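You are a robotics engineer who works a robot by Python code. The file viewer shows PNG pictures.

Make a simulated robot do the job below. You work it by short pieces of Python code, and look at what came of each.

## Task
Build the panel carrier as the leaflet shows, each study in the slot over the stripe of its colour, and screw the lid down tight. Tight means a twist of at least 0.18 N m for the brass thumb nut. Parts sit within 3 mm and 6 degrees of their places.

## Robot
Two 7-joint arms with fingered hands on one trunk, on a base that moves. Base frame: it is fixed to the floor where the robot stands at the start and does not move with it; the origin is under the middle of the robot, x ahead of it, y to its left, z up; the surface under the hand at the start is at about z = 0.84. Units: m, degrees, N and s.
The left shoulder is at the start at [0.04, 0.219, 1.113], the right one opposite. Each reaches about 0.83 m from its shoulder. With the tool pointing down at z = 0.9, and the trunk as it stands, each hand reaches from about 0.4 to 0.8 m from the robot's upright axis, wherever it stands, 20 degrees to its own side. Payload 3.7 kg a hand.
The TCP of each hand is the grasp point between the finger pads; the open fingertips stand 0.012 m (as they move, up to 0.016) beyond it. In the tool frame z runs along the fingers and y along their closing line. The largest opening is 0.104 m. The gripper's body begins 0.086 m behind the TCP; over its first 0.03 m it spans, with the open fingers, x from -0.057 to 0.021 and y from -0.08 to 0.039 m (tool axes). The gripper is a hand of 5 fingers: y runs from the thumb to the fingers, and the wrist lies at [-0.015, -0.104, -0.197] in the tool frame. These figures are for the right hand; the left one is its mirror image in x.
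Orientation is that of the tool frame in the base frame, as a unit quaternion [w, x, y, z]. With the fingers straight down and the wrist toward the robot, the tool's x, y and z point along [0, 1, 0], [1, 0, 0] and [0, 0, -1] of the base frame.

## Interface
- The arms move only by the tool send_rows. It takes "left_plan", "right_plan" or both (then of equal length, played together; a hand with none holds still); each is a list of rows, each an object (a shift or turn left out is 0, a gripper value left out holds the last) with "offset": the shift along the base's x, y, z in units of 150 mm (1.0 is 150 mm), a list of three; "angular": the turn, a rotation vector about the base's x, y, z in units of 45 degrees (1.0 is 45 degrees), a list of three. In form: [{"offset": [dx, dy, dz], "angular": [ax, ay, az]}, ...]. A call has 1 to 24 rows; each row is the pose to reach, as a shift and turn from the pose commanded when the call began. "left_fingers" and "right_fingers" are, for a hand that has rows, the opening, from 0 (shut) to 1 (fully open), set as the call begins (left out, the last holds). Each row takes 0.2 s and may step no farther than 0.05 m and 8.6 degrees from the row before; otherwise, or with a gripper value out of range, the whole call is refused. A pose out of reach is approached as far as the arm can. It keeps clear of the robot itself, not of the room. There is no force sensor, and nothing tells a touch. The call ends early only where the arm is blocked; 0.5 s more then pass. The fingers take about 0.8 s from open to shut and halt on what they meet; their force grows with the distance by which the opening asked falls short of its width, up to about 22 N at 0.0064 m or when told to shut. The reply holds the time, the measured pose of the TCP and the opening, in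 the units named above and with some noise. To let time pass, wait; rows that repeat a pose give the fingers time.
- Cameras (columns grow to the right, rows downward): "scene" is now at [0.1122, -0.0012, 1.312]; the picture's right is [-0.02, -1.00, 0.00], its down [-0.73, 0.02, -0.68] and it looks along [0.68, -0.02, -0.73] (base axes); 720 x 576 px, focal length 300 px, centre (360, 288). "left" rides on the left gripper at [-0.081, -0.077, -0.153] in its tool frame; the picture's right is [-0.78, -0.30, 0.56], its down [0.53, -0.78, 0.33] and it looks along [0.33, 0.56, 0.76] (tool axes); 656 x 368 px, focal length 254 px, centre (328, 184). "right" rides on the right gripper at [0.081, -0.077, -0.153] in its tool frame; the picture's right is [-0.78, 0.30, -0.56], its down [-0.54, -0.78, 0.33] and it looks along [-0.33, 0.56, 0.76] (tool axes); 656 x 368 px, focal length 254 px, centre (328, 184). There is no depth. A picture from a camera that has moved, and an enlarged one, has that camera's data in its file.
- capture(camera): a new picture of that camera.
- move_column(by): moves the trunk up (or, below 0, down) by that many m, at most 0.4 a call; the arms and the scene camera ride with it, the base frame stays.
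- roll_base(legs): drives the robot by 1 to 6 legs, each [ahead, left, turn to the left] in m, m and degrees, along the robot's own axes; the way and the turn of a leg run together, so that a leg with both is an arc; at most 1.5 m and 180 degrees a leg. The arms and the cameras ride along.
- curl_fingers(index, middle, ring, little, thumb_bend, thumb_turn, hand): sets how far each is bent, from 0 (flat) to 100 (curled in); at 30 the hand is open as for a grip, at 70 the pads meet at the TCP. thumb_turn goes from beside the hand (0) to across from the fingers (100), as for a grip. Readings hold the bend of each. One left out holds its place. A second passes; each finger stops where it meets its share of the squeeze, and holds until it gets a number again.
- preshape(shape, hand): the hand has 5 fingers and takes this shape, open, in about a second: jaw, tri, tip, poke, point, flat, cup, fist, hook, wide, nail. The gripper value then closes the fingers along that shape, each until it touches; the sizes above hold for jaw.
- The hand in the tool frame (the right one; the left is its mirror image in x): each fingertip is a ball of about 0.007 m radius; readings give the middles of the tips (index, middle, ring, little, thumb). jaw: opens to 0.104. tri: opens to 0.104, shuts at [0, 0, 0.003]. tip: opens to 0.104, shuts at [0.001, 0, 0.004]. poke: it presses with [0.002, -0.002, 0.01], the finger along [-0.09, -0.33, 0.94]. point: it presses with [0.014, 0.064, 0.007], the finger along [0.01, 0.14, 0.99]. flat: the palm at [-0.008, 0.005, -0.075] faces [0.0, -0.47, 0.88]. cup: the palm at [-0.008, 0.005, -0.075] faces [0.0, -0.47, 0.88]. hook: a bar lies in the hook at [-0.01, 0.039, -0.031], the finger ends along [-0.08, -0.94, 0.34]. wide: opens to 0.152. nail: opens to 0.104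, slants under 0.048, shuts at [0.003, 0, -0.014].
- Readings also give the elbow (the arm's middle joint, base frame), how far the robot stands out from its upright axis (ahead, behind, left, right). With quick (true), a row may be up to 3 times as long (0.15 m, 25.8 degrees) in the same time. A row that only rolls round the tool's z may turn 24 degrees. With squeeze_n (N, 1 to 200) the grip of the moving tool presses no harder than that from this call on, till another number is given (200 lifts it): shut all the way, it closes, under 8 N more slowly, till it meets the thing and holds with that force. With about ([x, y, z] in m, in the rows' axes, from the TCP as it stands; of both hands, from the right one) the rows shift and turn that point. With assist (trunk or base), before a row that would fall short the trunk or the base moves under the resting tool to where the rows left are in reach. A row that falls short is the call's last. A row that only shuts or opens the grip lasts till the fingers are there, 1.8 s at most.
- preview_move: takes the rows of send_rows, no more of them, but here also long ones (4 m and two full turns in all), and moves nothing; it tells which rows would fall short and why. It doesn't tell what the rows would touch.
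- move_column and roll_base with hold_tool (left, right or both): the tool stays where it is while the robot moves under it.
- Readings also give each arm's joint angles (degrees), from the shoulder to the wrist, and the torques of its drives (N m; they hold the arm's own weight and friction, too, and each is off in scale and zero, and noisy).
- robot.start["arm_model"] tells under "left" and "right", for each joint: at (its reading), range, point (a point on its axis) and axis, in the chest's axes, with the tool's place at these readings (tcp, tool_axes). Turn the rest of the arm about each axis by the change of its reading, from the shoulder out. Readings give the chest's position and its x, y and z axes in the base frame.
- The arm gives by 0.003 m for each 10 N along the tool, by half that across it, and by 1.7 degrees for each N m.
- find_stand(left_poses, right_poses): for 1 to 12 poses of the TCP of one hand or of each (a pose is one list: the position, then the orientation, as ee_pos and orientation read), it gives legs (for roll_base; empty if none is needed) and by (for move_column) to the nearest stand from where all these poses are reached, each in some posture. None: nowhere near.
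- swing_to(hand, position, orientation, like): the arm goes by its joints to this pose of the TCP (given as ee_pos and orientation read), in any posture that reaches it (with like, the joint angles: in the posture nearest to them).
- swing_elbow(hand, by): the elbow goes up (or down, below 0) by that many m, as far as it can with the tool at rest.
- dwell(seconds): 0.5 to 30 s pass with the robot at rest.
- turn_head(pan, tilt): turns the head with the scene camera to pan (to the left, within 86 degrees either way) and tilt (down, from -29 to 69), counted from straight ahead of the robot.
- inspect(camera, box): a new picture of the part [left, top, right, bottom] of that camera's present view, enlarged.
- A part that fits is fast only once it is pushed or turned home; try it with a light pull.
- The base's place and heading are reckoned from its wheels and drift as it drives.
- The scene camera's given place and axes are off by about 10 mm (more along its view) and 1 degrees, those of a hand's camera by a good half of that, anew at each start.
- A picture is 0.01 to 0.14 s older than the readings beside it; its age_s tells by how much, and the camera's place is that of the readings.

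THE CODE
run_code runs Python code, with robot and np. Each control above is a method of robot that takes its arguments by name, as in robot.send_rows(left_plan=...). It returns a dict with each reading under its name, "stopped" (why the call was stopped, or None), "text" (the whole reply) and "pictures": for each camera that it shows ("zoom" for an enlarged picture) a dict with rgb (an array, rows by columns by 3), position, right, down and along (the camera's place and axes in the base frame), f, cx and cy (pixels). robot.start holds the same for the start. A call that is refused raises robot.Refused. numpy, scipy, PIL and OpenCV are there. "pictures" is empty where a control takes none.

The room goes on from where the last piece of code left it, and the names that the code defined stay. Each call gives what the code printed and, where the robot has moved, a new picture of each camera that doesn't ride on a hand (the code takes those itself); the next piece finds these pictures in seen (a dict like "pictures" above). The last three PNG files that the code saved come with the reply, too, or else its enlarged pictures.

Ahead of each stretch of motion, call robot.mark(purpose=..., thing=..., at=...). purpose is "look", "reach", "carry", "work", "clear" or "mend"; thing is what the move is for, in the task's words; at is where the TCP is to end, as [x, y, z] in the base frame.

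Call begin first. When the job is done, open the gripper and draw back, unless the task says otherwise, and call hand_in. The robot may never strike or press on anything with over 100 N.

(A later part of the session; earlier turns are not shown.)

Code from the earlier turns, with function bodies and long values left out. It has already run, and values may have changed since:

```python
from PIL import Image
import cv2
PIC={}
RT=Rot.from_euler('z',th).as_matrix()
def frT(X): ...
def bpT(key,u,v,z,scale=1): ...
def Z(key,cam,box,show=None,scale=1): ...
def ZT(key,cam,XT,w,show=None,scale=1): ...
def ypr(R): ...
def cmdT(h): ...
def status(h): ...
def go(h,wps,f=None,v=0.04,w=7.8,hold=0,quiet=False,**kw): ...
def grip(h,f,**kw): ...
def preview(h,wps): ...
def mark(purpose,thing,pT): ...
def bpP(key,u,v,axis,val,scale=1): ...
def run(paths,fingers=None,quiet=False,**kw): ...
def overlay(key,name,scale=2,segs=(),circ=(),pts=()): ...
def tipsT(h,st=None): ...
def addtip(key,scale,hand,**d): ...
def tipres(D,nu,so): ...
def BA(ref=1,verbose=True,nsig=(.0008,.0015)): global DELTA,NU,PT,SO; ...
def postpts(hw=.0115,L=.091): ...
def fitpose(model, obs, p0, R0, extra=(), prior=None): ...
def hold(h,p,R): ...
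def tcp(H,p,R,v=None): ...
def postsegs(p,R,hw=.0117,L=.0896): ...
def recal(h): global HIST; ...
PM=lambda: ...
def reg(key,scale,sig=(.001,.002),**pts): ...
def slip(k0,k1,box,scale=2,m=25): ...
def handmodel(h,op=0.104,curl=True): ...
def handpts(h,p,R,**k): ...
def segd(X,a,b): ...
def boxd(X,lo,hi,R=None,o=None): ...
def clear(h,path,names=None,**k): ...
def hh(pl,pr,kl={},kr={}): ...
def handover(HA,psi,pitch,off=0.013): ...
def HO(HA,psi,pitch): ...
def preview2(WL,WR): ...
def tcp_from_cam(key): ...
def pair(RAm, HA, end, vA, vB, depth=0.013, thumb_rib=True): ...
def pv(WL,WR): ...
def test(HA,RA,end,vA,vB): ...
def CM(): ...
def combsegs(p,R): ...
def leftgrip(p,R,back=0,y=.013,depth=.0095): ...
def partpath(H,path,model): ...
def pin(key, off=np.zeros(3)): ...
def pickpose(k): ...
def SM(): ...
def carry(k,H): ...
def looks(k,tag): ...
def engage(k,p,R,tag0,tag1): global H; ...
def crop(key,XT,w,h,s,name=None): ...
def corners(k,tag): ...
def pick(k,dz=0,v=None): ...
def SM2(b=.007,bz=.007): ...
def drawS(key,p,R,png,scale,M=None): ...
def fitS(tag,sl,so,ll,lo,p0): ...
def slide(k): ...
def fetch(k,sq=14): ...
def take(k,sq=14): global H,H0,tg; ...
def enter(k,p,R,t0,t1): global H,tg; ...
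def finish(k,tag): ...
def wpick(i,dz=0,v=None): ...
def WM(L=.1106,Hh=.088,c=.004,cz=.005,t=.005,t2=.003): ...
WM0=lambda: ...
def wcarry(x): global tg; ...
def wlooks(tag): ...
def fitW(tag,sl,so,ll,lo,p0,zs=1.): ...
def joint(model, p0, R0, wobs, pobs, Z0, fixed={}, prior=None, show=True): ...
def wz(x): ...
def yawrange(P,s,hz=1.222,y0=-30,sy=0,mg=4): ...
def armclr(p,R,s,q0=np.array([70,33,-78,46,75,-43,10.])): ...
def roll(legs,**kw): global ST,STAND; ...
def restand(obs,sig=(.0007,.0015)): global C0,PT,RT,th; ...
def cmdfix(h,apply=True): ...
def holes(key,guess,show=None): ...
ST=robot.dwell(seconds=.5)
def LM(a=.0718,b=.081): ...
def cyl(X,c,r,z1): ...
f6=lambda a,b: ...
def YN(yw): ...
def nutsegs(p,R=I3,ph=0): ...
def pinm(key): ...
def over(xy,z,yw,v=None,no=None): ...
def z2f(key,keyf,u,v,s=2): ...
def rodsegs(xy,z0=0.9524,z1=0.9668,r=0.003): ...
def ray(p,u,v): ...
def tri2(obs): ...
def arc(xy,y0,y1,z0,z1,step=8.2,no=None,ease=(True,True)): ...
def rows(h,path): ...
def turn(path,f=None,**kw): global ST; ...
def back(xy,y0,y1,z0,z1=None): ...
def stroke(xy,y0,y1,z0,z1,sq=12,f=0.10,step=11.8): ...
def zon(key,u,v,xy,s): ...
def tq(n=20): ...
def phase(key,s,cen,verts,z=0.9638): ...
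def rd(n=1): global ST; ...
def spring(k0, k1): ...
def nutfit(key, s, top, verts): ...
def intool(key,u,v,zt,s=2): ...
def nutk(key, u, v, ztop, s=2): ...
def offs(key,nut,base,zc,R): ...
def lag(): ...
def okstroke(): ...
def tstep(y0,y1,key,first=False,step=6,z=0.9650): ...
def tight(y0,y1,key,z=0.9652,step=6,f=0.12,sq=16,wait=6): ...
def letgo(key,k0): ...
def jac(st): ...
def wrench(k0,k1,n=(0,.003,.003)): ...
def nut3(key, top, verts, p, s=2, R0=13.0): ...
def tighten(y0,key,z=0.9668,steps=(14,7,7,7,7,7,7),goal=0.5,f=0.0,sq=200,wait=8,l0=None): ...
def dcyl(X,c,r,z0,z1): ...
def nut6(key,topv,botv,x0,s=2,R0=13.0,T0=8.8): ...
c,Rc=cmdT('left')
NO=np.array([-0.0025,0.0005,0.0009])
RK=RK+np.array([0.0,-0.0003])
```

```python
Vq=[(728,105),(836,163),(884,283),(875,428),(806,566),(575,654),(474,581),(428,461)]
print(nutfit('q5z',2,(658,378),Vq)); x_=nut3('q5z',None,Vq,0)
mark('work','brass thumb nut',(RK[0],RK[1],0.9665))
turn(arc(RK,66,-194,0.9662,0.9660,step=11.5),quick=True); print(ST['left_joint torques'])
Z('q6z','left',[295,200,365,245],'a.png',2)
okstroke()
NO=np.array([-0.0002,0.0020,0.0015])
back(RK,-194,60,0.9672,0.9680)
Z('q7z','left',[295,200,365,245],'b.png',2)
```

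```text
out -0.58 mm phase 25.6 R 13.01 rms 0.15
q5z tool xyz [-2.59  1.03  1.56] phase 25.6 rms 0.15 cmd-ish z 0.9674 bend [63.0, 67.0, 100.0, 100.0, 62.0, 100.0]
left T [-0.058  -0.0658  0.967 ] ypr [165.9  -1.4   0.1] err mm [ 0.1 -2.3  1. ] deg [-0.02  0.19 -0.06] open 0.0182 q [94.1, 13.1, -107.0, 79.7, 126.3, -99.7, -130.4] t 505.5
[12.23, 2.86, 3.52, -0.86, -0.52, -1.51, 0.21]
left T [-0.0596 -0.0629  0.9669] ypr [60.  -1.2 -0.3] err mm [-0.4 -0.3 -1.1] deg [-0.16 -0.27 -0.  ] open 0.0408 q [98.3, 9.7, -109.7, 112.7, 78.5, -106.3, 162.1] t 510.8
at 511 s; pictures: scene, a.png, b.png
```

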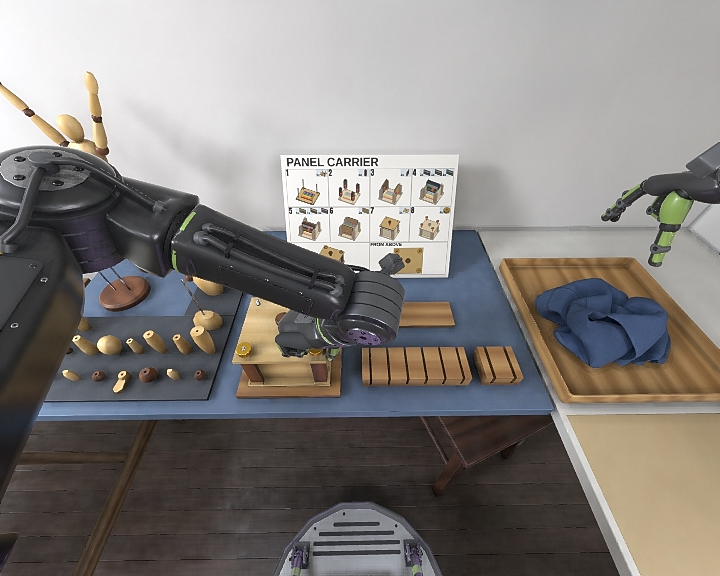

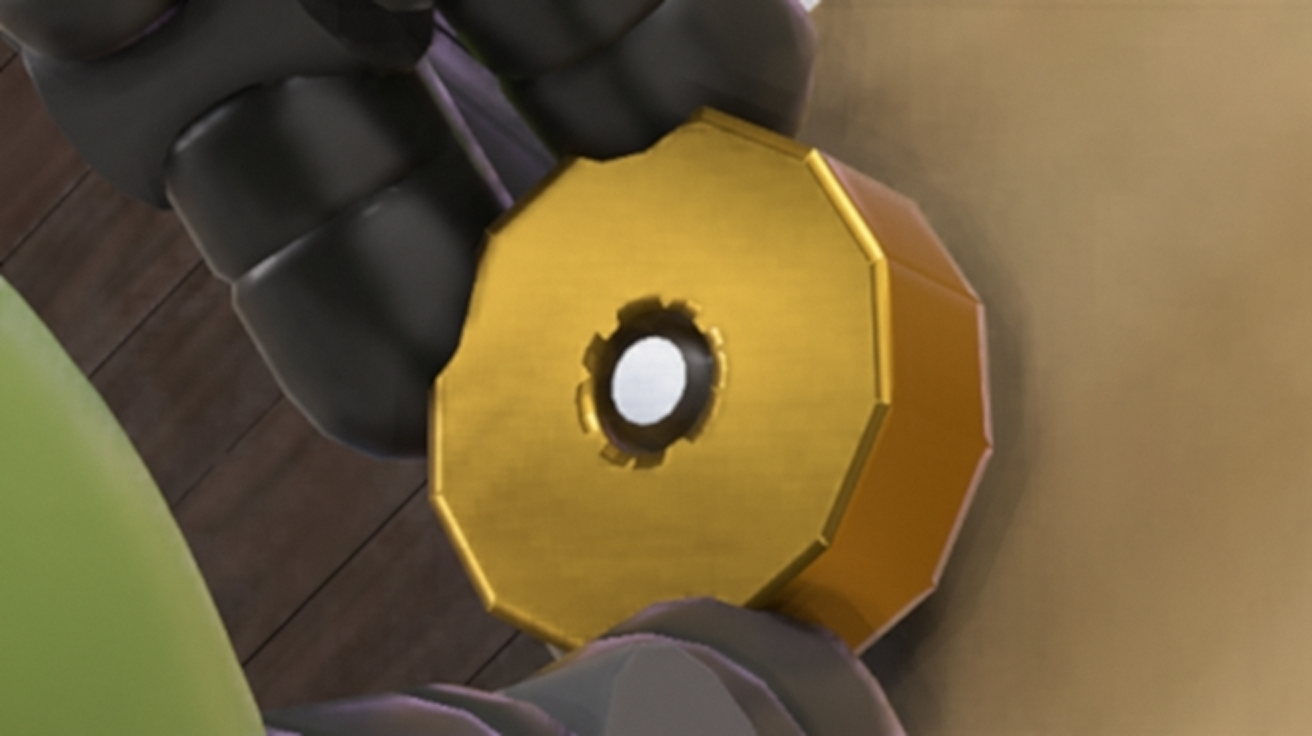

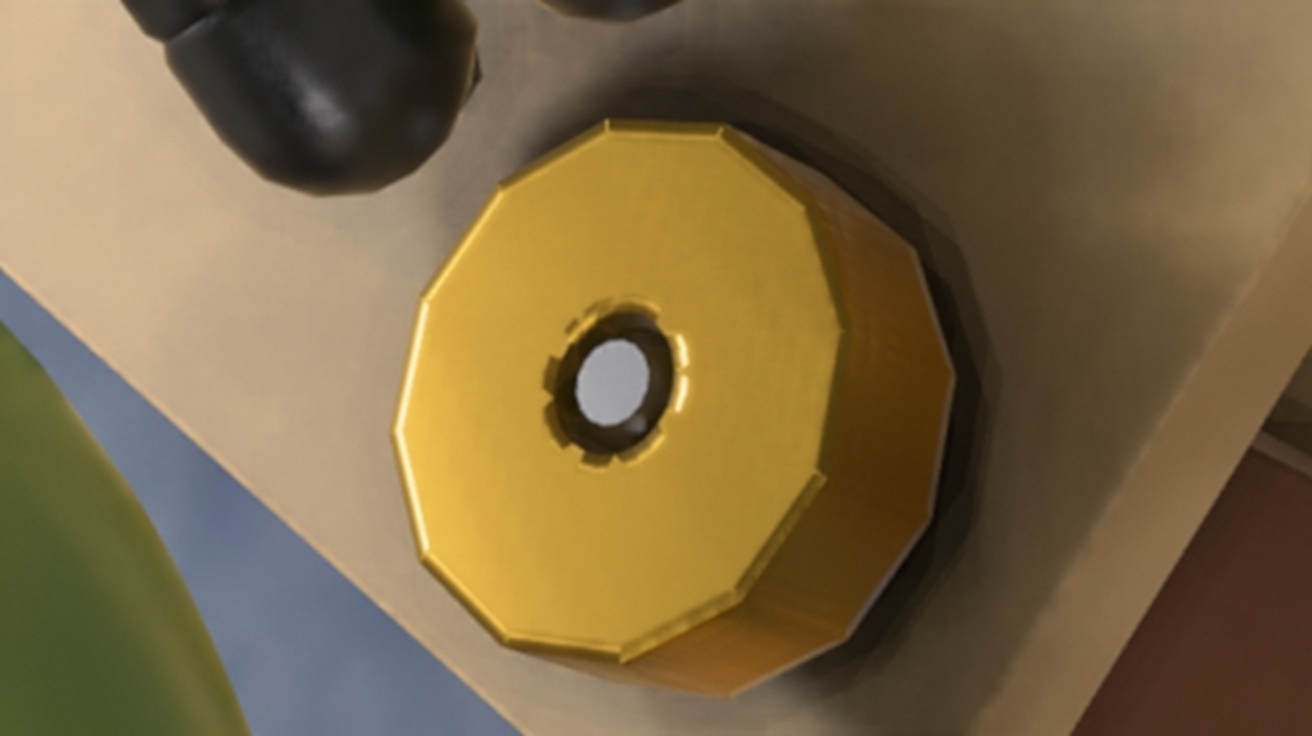

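```python
Vq=[(606,121),(724,125),(813,202),(845,329),(822,478),(741,596),(622,662),(503,645),(421,561),(394,433),(421,299),(497,187)]
print(nutfit('q7z',2,(612,382),Vq)); x_=nut3('q7z',None,Vq,0)
c,Rc=cmdT('left'); print(RK,(c+Rc@(x_[:3]*1e-3)))
Vr=[(703,108),(813,151),(884,261),(888,404),(829,543),(492,610),(431,497),(435,380)]
print(nutfit('q6z',2,(648,380),Vr)); x2=nut3('q6z',None,Vr,0)
```

```text
out 0.15 mm phase 11.2 R 13.01 rms 0.10
q7z tool xyz [-0.03  2.33  2.68] phase 11.2 rms 0.1 cmd-ish z 0.9669 bend [54.0, 54.0, 95.0, 96.0, 54.0, 100.0]
[-0.058 -0.061] [-0.058  -0.0606  0.9654]
out 0.37 mm phase 11.9 R 12.91 rms 0.24
q6z tool xyz [-2.74  0.33  1.03] phase 12.0 rms 0.23 cmd-ish z 0.967 bend [63.0, 67.0, 100.0, 100.0, 62.0, 100.0]
at 511 s; pictures: none, as the robot has not moved
```

```python
RK=np.array([-0.058,-0.0608]); NO=np.array([-0.0002,0.0020,0.0015])
stroke(RK,60,-200,0.9672,0.9666,sq=9,f=0.15,step=12); print(ST['left_fingertips'])
Z('q8z','left',[295,200,365,245],'a.png',2)
if okstroke():
    back(RK,-200,60,0.9666,0.9666)
    stroke(RK,60,-200,0.9666,0.9661,sq=9,f=0.15,step=12); print(ST['left_fingertips'])
    Z('q9z','left',[295,200,365,245],'b.png',2); okstroke()
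```

```text
left T [-0.0561 -0.0642  0.9674] ypr [160.2  -1.5   0.2] err mm [ 0.  -2.5  0.8] deg [-0.12  0.31  0.18] open 0.0202 q [93.8, 11.8, -107.7, 79.3, 124.3, -101.4, -135.0] t 516.4
  torque [12.48, 1.62, 3.64, -0.73, -0.14, -1.39, 0.11]
[[-0.0093, 0.0171, 0.0041], [0.0093, 0.0148, 0.0019], [0.0248, -0.004, -0.0653], [0.038, -0.0047, -0.0701], [-0.0009, -0.0162, 0.0022]]
left T [-0.0601 -0.0609  0.9655] ypr [60.3 -1.5 -0.4] err mm [-0.9  1.5 -1.1] deg [ 0.11 -0.51  0.34] open 0.0411 q [98.0, 9.5, -110.3, 112.6, 78.3, -106.1, 162.7] t 522.0
left T [-0.0562 -0.0631  0.9659] ypr [160.   -1.6  -0.1] err mm [-0.1 -1.4 -0.2] deg [0.24 0.37 0.02] open 0.0204 q [94.1, 11.8, -107.7, 79.3, 124.5, -101.8, -135.0] t 527.9
  torque [13.39, 1.38, 4.35, -1.11, 0.21, -1.58, 0.13]
[[-0.0092, 0.0162, 0.0045], [0.0085, 0.016, 0.0031], [0.0249, -0.0045, -0.0655], [0.0367, -0.0054, -0.0699], [-0.0007, -0.0173, 0.0016]]
at 528 s; pictures: scene, a.png, b.png
```

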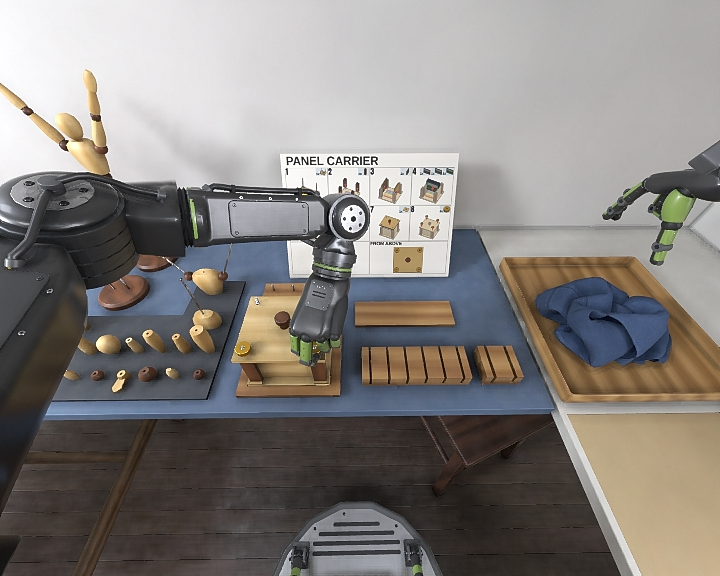

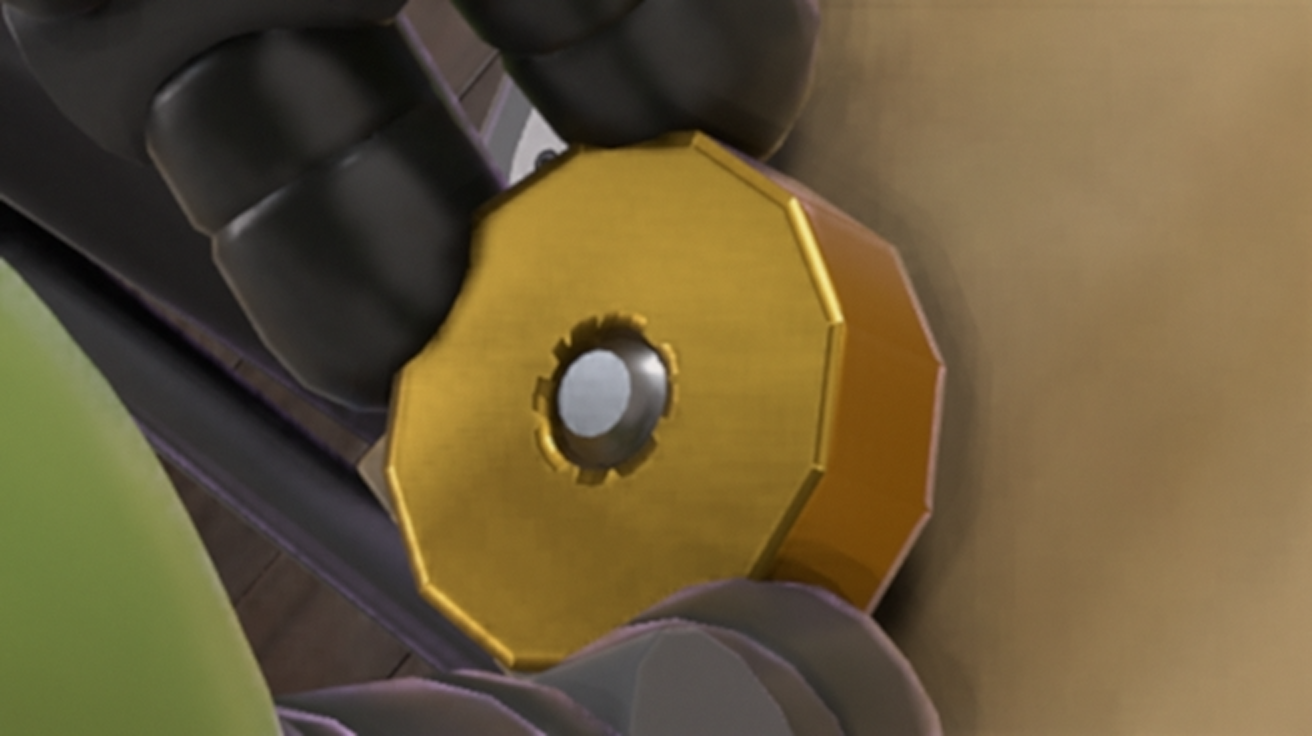

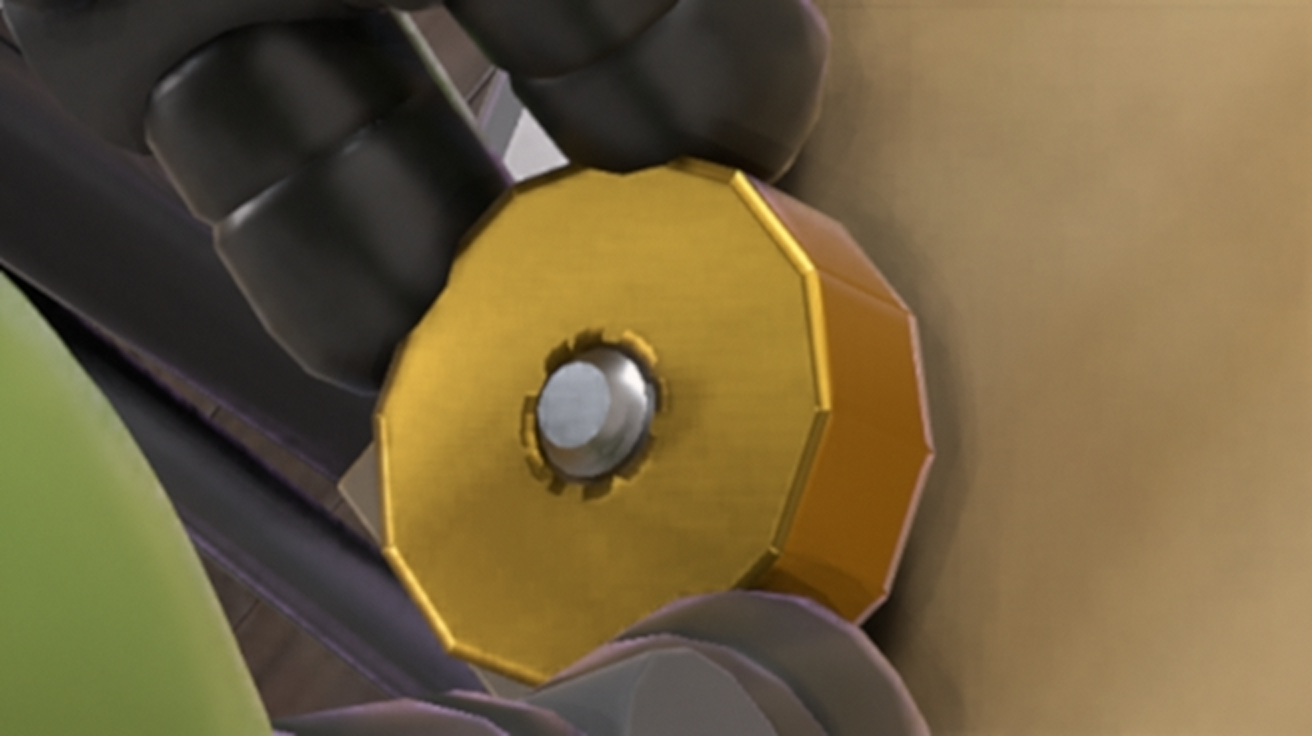

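```python
Vq=[(739,172),(813,270),(828,410),(778,552),(451,651),(386,549),(377,415),(511,186)]
s_=nutfit('q9z',2,(574,404),Vq); print(s_); nut3('q9z',None,Vq,0)
if float(s_.split()[1])<1.95:
    back(RK,-200,60,0.9661,0.9661)
    stroke(RK,60,-200,0.9661,0.9658,sq=9,f=0.15,step=12); print(ST['left_fingertips'])
    Z('q10z','left',[295,200,365,245],'a.png',2); okstroke()
    back(RK,-200,-10,0.9658,0.9660)
    Z('q11z','left',[295,200,365,245],'b.png',2)
```

```text
out 1.60 mm phase 10.8 R 12.95 rms 0.08
q9z tool xyz [1.17 1.32 2.14] phase 10.8 rms 0.08 cmd-ish z 0.9659 bend [63.0, 64.0, 100.0, 100.0, 61.0, 100.0]
left T [-0.0583 -0.0616  0.965 ] ypr [60.1 -1.7 -0.4] err mm [ 0.9  0.8 -1.1] deg [ 0.22 -0.55  0.11] open 0.0413 q [97.9, 9.5, -110.3, 112.5, 78.0, -106.1, 162.5] t 533.4
left T [-0.0548 -0.0608  0.9651] ypr [159.9  -1.6  -0.3] err mm [ 1.4  0.9 -0.7] deg [ 0.39  0.32 -0.15] open 0.0154 q [94.3, 11.5, -108.0, 79.1, 124.6, -101.8, -135.2] t 539.2
  torque [13.5, 1.13, 4.99, -0.81, 0.53, -0.79, 0.08]
[[-0.0087, 0.0141, 0.0037], [0.0084, 0.0147, 0.0036], [0.0245, -0.007, -0.057], [0.0365, -0.0082, -0.0626], [-0.0005, -0.0162, 0.0034]]
left T [-0.0593 -0.0602  0.9656] ypr [-9.7 -1.4 -0.6] err mm [ 0.7  0.  -0.4] deg [-0.59 -0.13  0.31] open 0.0404 q [100.6, 33.0, -115.3, 134.4, 42.3, -74.5, 104.1] t 544.7
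at 545 s; pictures: scene, a.png, b.png
```

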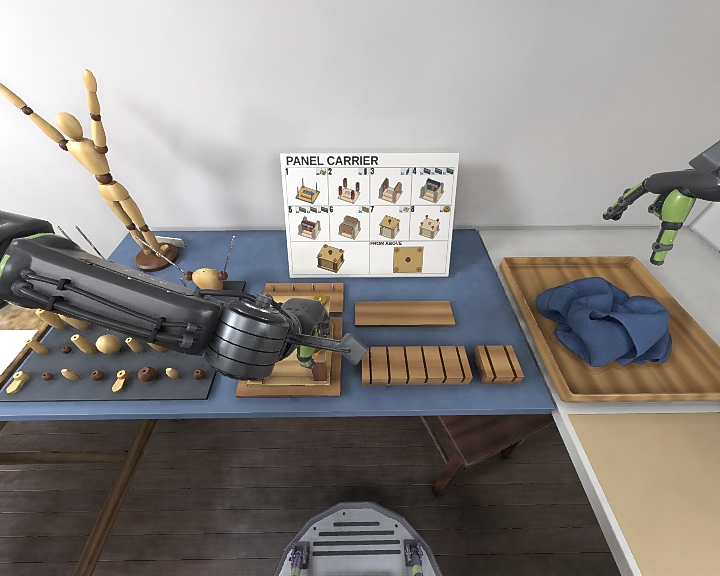

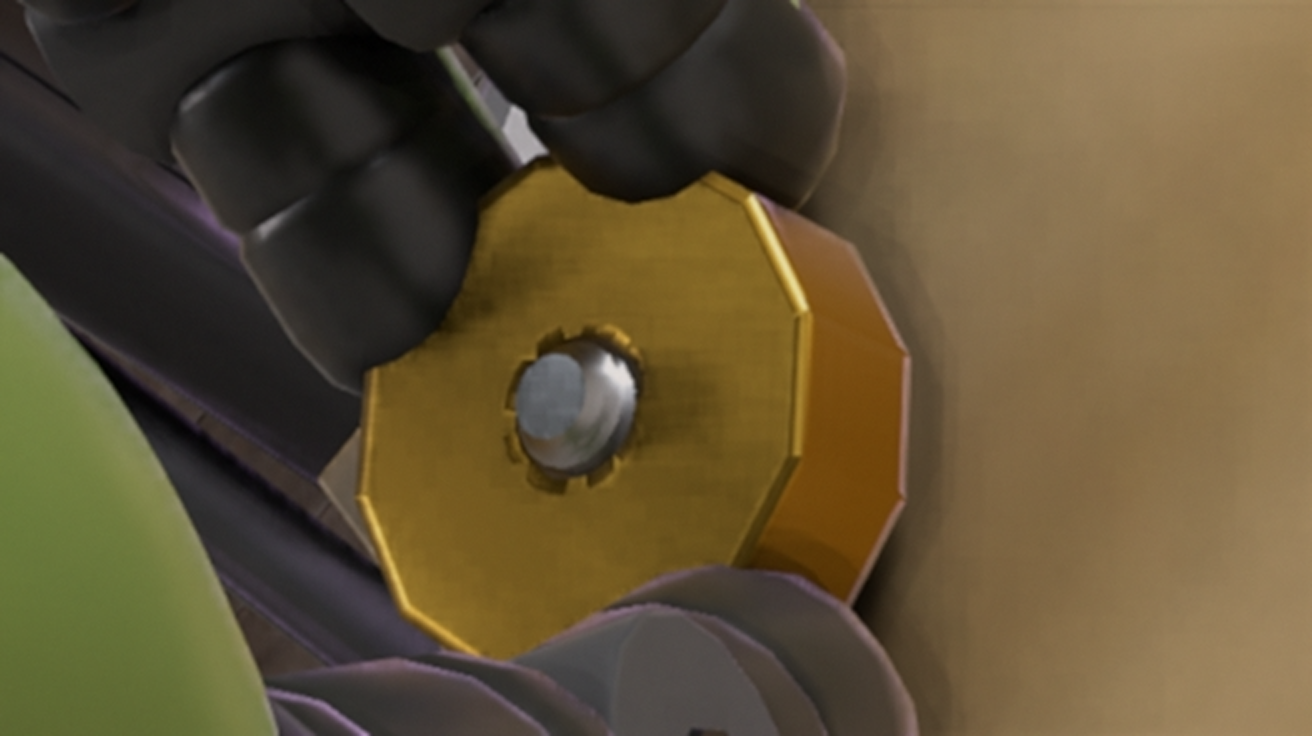

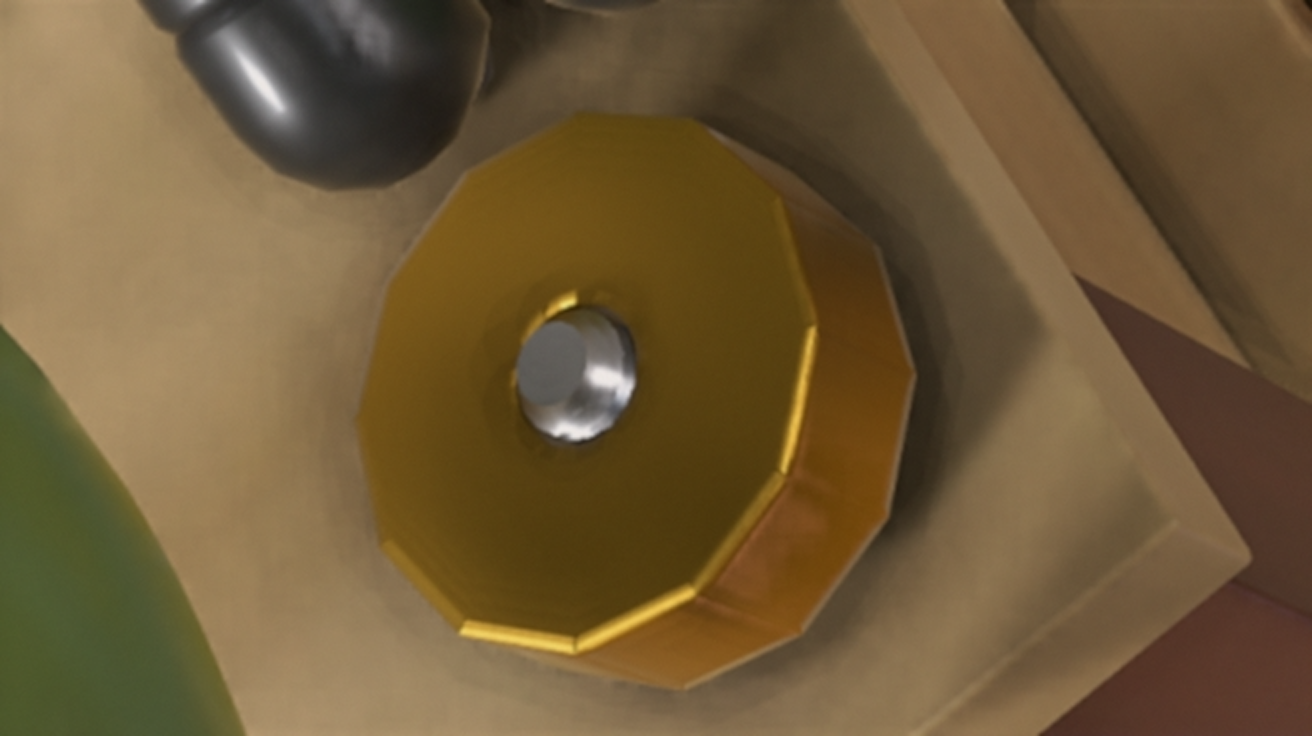

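```python
Vq=[(578,113),(694,118),(781,199),(815,327),(788,475),(696,595),(578,654),(460,633),(382,545),(356,421),(386,289),(465,173)]
print(nutfit('q11z',2,(551,362),Vq)); x_=nut3('q11z',None,Vq,0)
c,Rc=cmdT('left'); RK=(c+Rc@(x_[:3]*1e-3))[:2]; print(RK)
zg=float(np.clip(c[2]-x_[2]*1e-3+0.0016,0.9652,0.9675)); print(zg)
no2=np.array([0.0001,0.0030,0.0015])
w=over(RK,zg,-10,no=no2)
turn([(frT(w[0]),RT@w[1])]*4+arc(RK,-10,-80,zg,zg-0.0002,step=8,no=no2),f=0.15,squeeze_n=9)
print(ST['left_joint torques'],ST['left_fingertips'])
Z('q12z','left',[295,200,365,245],'a.png',2)
```

```text
out 2.24 mm phase 0.1 R 13.06 rms 0.10
q11z tool xyz [0.51 2.55 0.57] phase 0.1 rms 0.09 cmd-ish z 0.9656 bend [55.0, 54.0, 95.0, 96.0, 54.0, 100.0]
[-0.0574 -0.0602]
0.9670256593984591
left T [-0.0568 -0.0568  0.9661] ypr [-79.9  -1.7  -0.3] err mm [ 1.2  0.4 -0.7] deg [-0.54  0.18  0.13] open 0.0226 q [106.7, 43.5, -123.3, 117.1, 105.4, -27.8, -20.4] t 547.9
[10.26, 1.01, 5.1, -0.12, 0.45, -0.04, 0.04] [[-0.0081, 0.0186, 0.0043], [0.0091, 0.0186, 0.0037], [0.0249, -0.0048, -0.0643], [0.038, -0.005, -0.0702], [-0.0003, -0.015, 0.0019]]
at 548 s; pictures: scene, a.png
```

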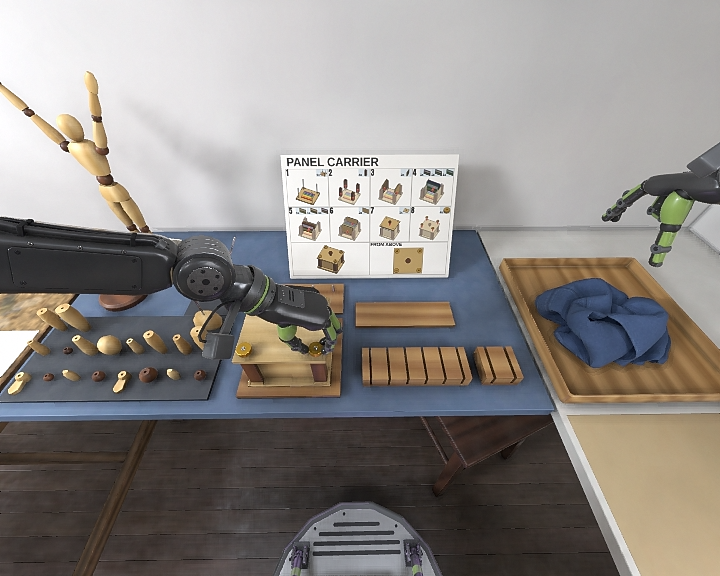

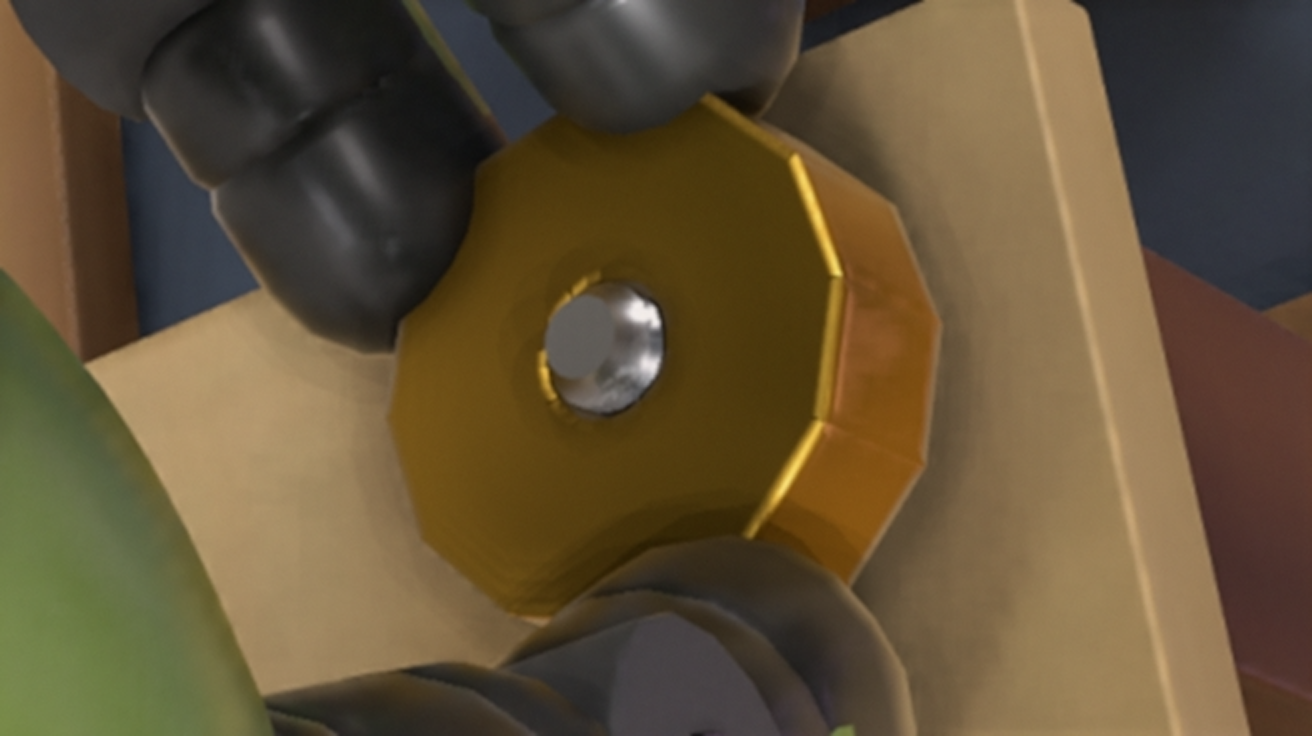

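```python
Vq=[(795,154),(841,276),(825,423),(387,415),(421,542),(509,614)]
print(nutfit('q12z',2,(580,337),Vq)); nut3('q12z',None,Vq,0)
yend=tighten(-80,'q13',z=zg-0.0002,steps=(16,12,10,8,8,7,7,7,7),goal=0.48,wait=3,l0=0.15)
letgo('q14','q13'); wrench('q13f','q14f')
```

```text
out 2.22 mm phase 24.6 R 13.12 rms 0.07
q12z tool xyz [-0.76  3.57  1.79] phase 24.6 rms 0.07 cmd-ish z 0.9661 bend [61.0, 62.0, 100.0, 100.0, 62.0, 100.0]
left T [-0.0557 -0.0585  0.9677] ypr [-95.9  -2.   -0. ] err mm [ 1.4 -1.4  0.9] deg [-0.74  0.13  0.12] open 0.0195 q [98.3, 43.4, -112.7, 109.9, 119.1, -40.9, -47.5] t 549.7
   yaw -96 lag -0.03 asym 0.7 gap 31.4 thumb x -0.1 tq [9.94, 0.79, 4.63, 0.36, 0.72, -0.93, 0.06] [61.0, 63.0, 100.0, 100.0, 63.0, 100.0]
left T [-0.0545 -0.0587  0.9657] ypr [-107.9   -1.4    0. ] err mm [ 2.  -1.4 -1.1] deg [-0.17  0.03  0.07] open 0.0194 q [95.9, 40.6, -109.2, 104.4, 125.4, -50.1, -62.1] t 550.7
   yaw -108 lag -0.08 asym 0.7 gap 31.4 thumb x -0.1 tq [11.39, 1.07, 4.97, 0.65, 1.03, -1.08, 0.23] [61.0, 63.0, 100.0, 100.0, 63.0, 100.0]
left T [-0.0541 -0.0593  0.9658] ypr [-117.7   -1.4    0.1] err mm [ 1.9 -1.8 -1. ] deg [-0.22 -0.05  0.3 ] open 0.0193 q [93.8, 38.1, -106.2, 100.1, 127.8, -57.9, -71.5] t 551.4
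   yaw -118 lag 0.15 asym 2.3 gap 30.5 thumb x -0.1 tq [11.92, 1.31, 4.84, 0.82, 0.95, -1.26, 0.18] [62.0, 63.0, 100.0, 100.0, 63.0, 100.0]
left T [-0.0538 -0.0598  0.9666] ypr [-125.8   -1.4    0.1] err mm [ 1.9 -2.1 -0.2] deg [-0.22 -0.    0.2 ] open 0.0191 q [92.8, 35.4, -105.5, 96.3, 129.7, -63.5, -79.4] t 552.2
   yaw -126 lag 0.05 asym 2.3 gap 30.4 thumb x -1.2 tq [11.17, 0.94, 4.64, 0.29, 0.88, -1.57, 0.18] [62.0, 63.0, 100.0, 100.0, 63.0, 100.0]
left T [-0.054 -0.06   0.967] ypr [-133.8   -1.4    0.2] err mm [ 1.3 -2.1  0.2] deg [-0.27 -0.05  0.24] open 0.0191 q [91.8, 33.0, -104.0, 93.4, 130.2, -69.2, -85.8] t 553.0
   yaw -134 lag 0.09 asym 2.3 gap 30.4 thumb x -1.2 tq [11.98, 1.58, 4.23, 0.77, 1.09, -2.07, 0.21] [62.0, 64.0, 100.0, 100.0, 63.0, 100.0]
left T [-0.0523 -0.0602  0.9655] ypr [-140.5   -1.4    0.1] err mm [ 2.7 -2.  -1.3] deg [-0.2   0.11  0.45] open 0.0191 q [91.1, 30.6, -103.1, 90.5, 130.4, -74.2, -91.0] t 553.6
   yaw -141 lag 0.30 asym 2.3 gap 30.4 thumb x -1.2 tq [11.19, 1.66, 4.43, 0.51, 0.84, -1.98, 0.17] [62.0, 64.0, 100.0, 100.0, 63.0, 100.0]
left T [-0.056  -0.0598  0.9654] ypr [-140.6   -1.3   -0.4] err mm [-1.  -1.6 -1.4] deg [0.24 0.37 0.41] open 0.0362 q [91.0, 30.5, -103.1, 90.4, 130.2, -74.7, -90.7] t 554.9
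   tq [12.73, 1.2, 5.76, -0.04, 0.84, -0.11, 0.08]
215 rot deg [ 0.562  0.117 -0.888] cam shift [-0.03  0.46  0.47] med res 0.39 => twist 0.522
q13f dtau [-1.54  0.46 -1.33  0.55  0.   -1.87  0.09] F [-6.1 -0.1  0.2] M [-0.01 -0.05  0.19] sd [1.26 0.97 1.34 0.14 0.14 0.11] res [ 0.7  0.7 -0.6  1.1 -0.   1.  -0.  -0.1 -0.3]
at 555 s; pictures: scene, a.png, b.png
```

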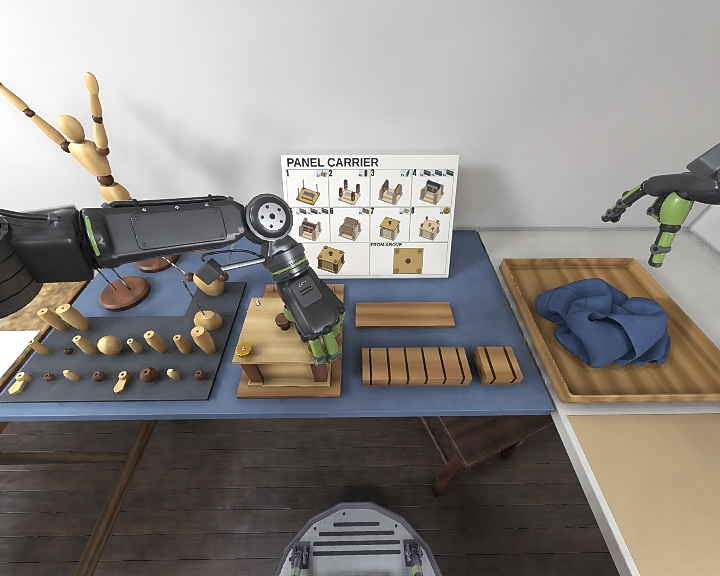

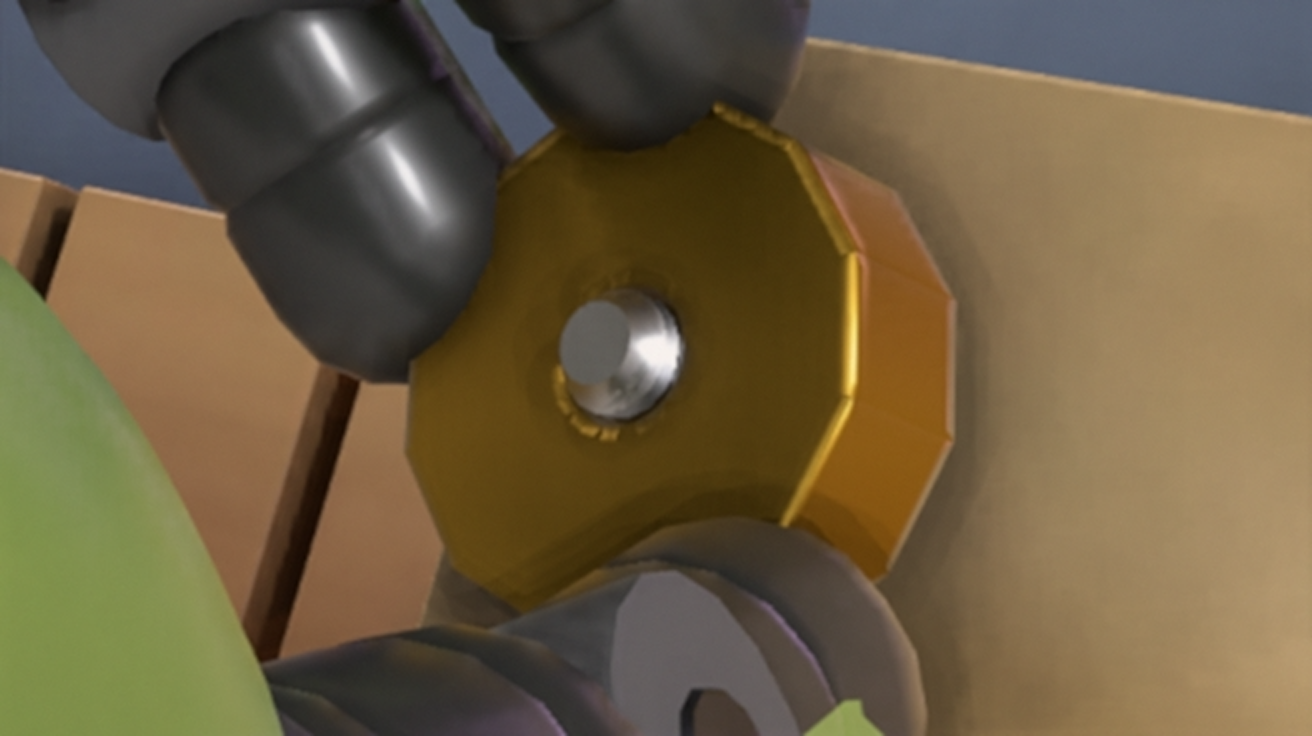

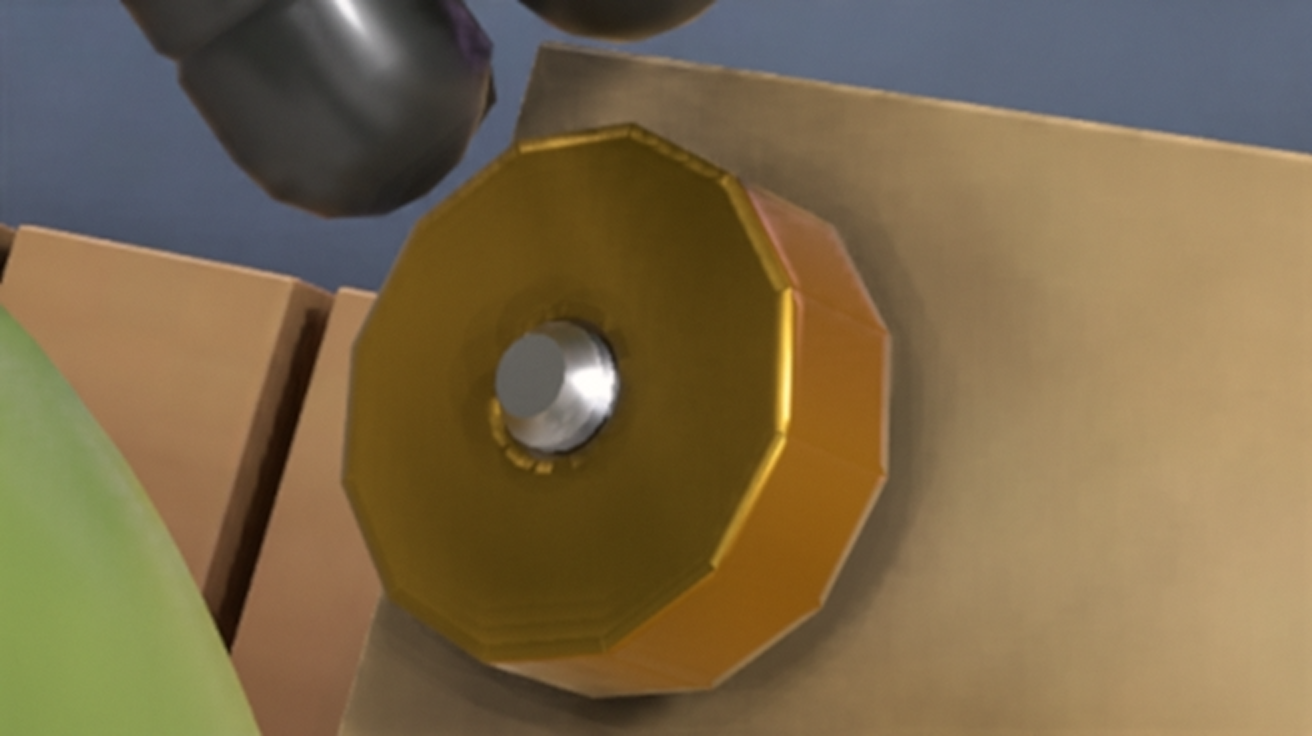

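```python
Vq=[(634,124),(733,176),(793,288),(787,433),(717,567),(609,652),(486,658),(386,594),(343,481),(353,345),(415,226),(518,143)]
print(nutfit('q14z',2,(530,374),Vq)); x_=nut3('q14z',None,Vq,0)
Vl=[(796,141),(858,253),(853,398),(406,452),(448,563)]
print(nutfit('q13z',2,(594,342),Vl)); nut3('q13z',None,Vl,0)
def flowpic(k0,k1,name):
    a,b=PIC[k0],PIC[k1]
    g0=cv2.cvtColor(a['rgb'].astype('uint8'),cv2.COLOR_RGB2GRAY); g1=cv2.cvtColor(b['rgb'].astype('uint8'),cv2.COLOR_RGB2GRAY)
    p0=cv2.goodFeaturesToTrack(g0,300,0.02,8); p1,s,e=cv2.calcOpticalFlowPyrLK(g0,g1,p0,None,winSize=(15,15),maxLevel=2)
    im=cv2.resize(np.ascontiguousarray(a['rgb'].astype('uint8')),None,fx=2,fy=2)
    for u,v in zip(p0[:,0],p1[:,0]): cv2.line(im,tuple((u*2).astype(int)),tuple((u*2+(v-u)*10).astype(int)),(255,0,0),1); cv2.circle(im,tuple((u*2).astype(int)),2,(0,255,0),-1)
    Image.fromarray(im).save(name)
flowpic('q13f','q14f','a.png'); flowpic('p21f','p22f','b.png'); flowpic('t5f','t6f','c.png')
```

```text
out 2.51 mm phase 0.2 R 13.06 rms 0.11
q14z tool xyz [1.94 2.89 1.27] phase 0.2 rms 0.11 cmd-ish z 0.9654 bend [55.0, 55.0, 96.0, 97.0, 57.0, 100.0]
out 2.41 mm phase 0.0 R 13.20 rms 0.13
q13z tool xyz [-1.96  2.36  0.88] phase 0.0 rms 0.12 cmd-ish z 0.9655 bend [62.0, 64.0, 100.0, 100.0, 63.0, 100.0]
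at 555 s; pictures: a.png, b.png, c.png
```

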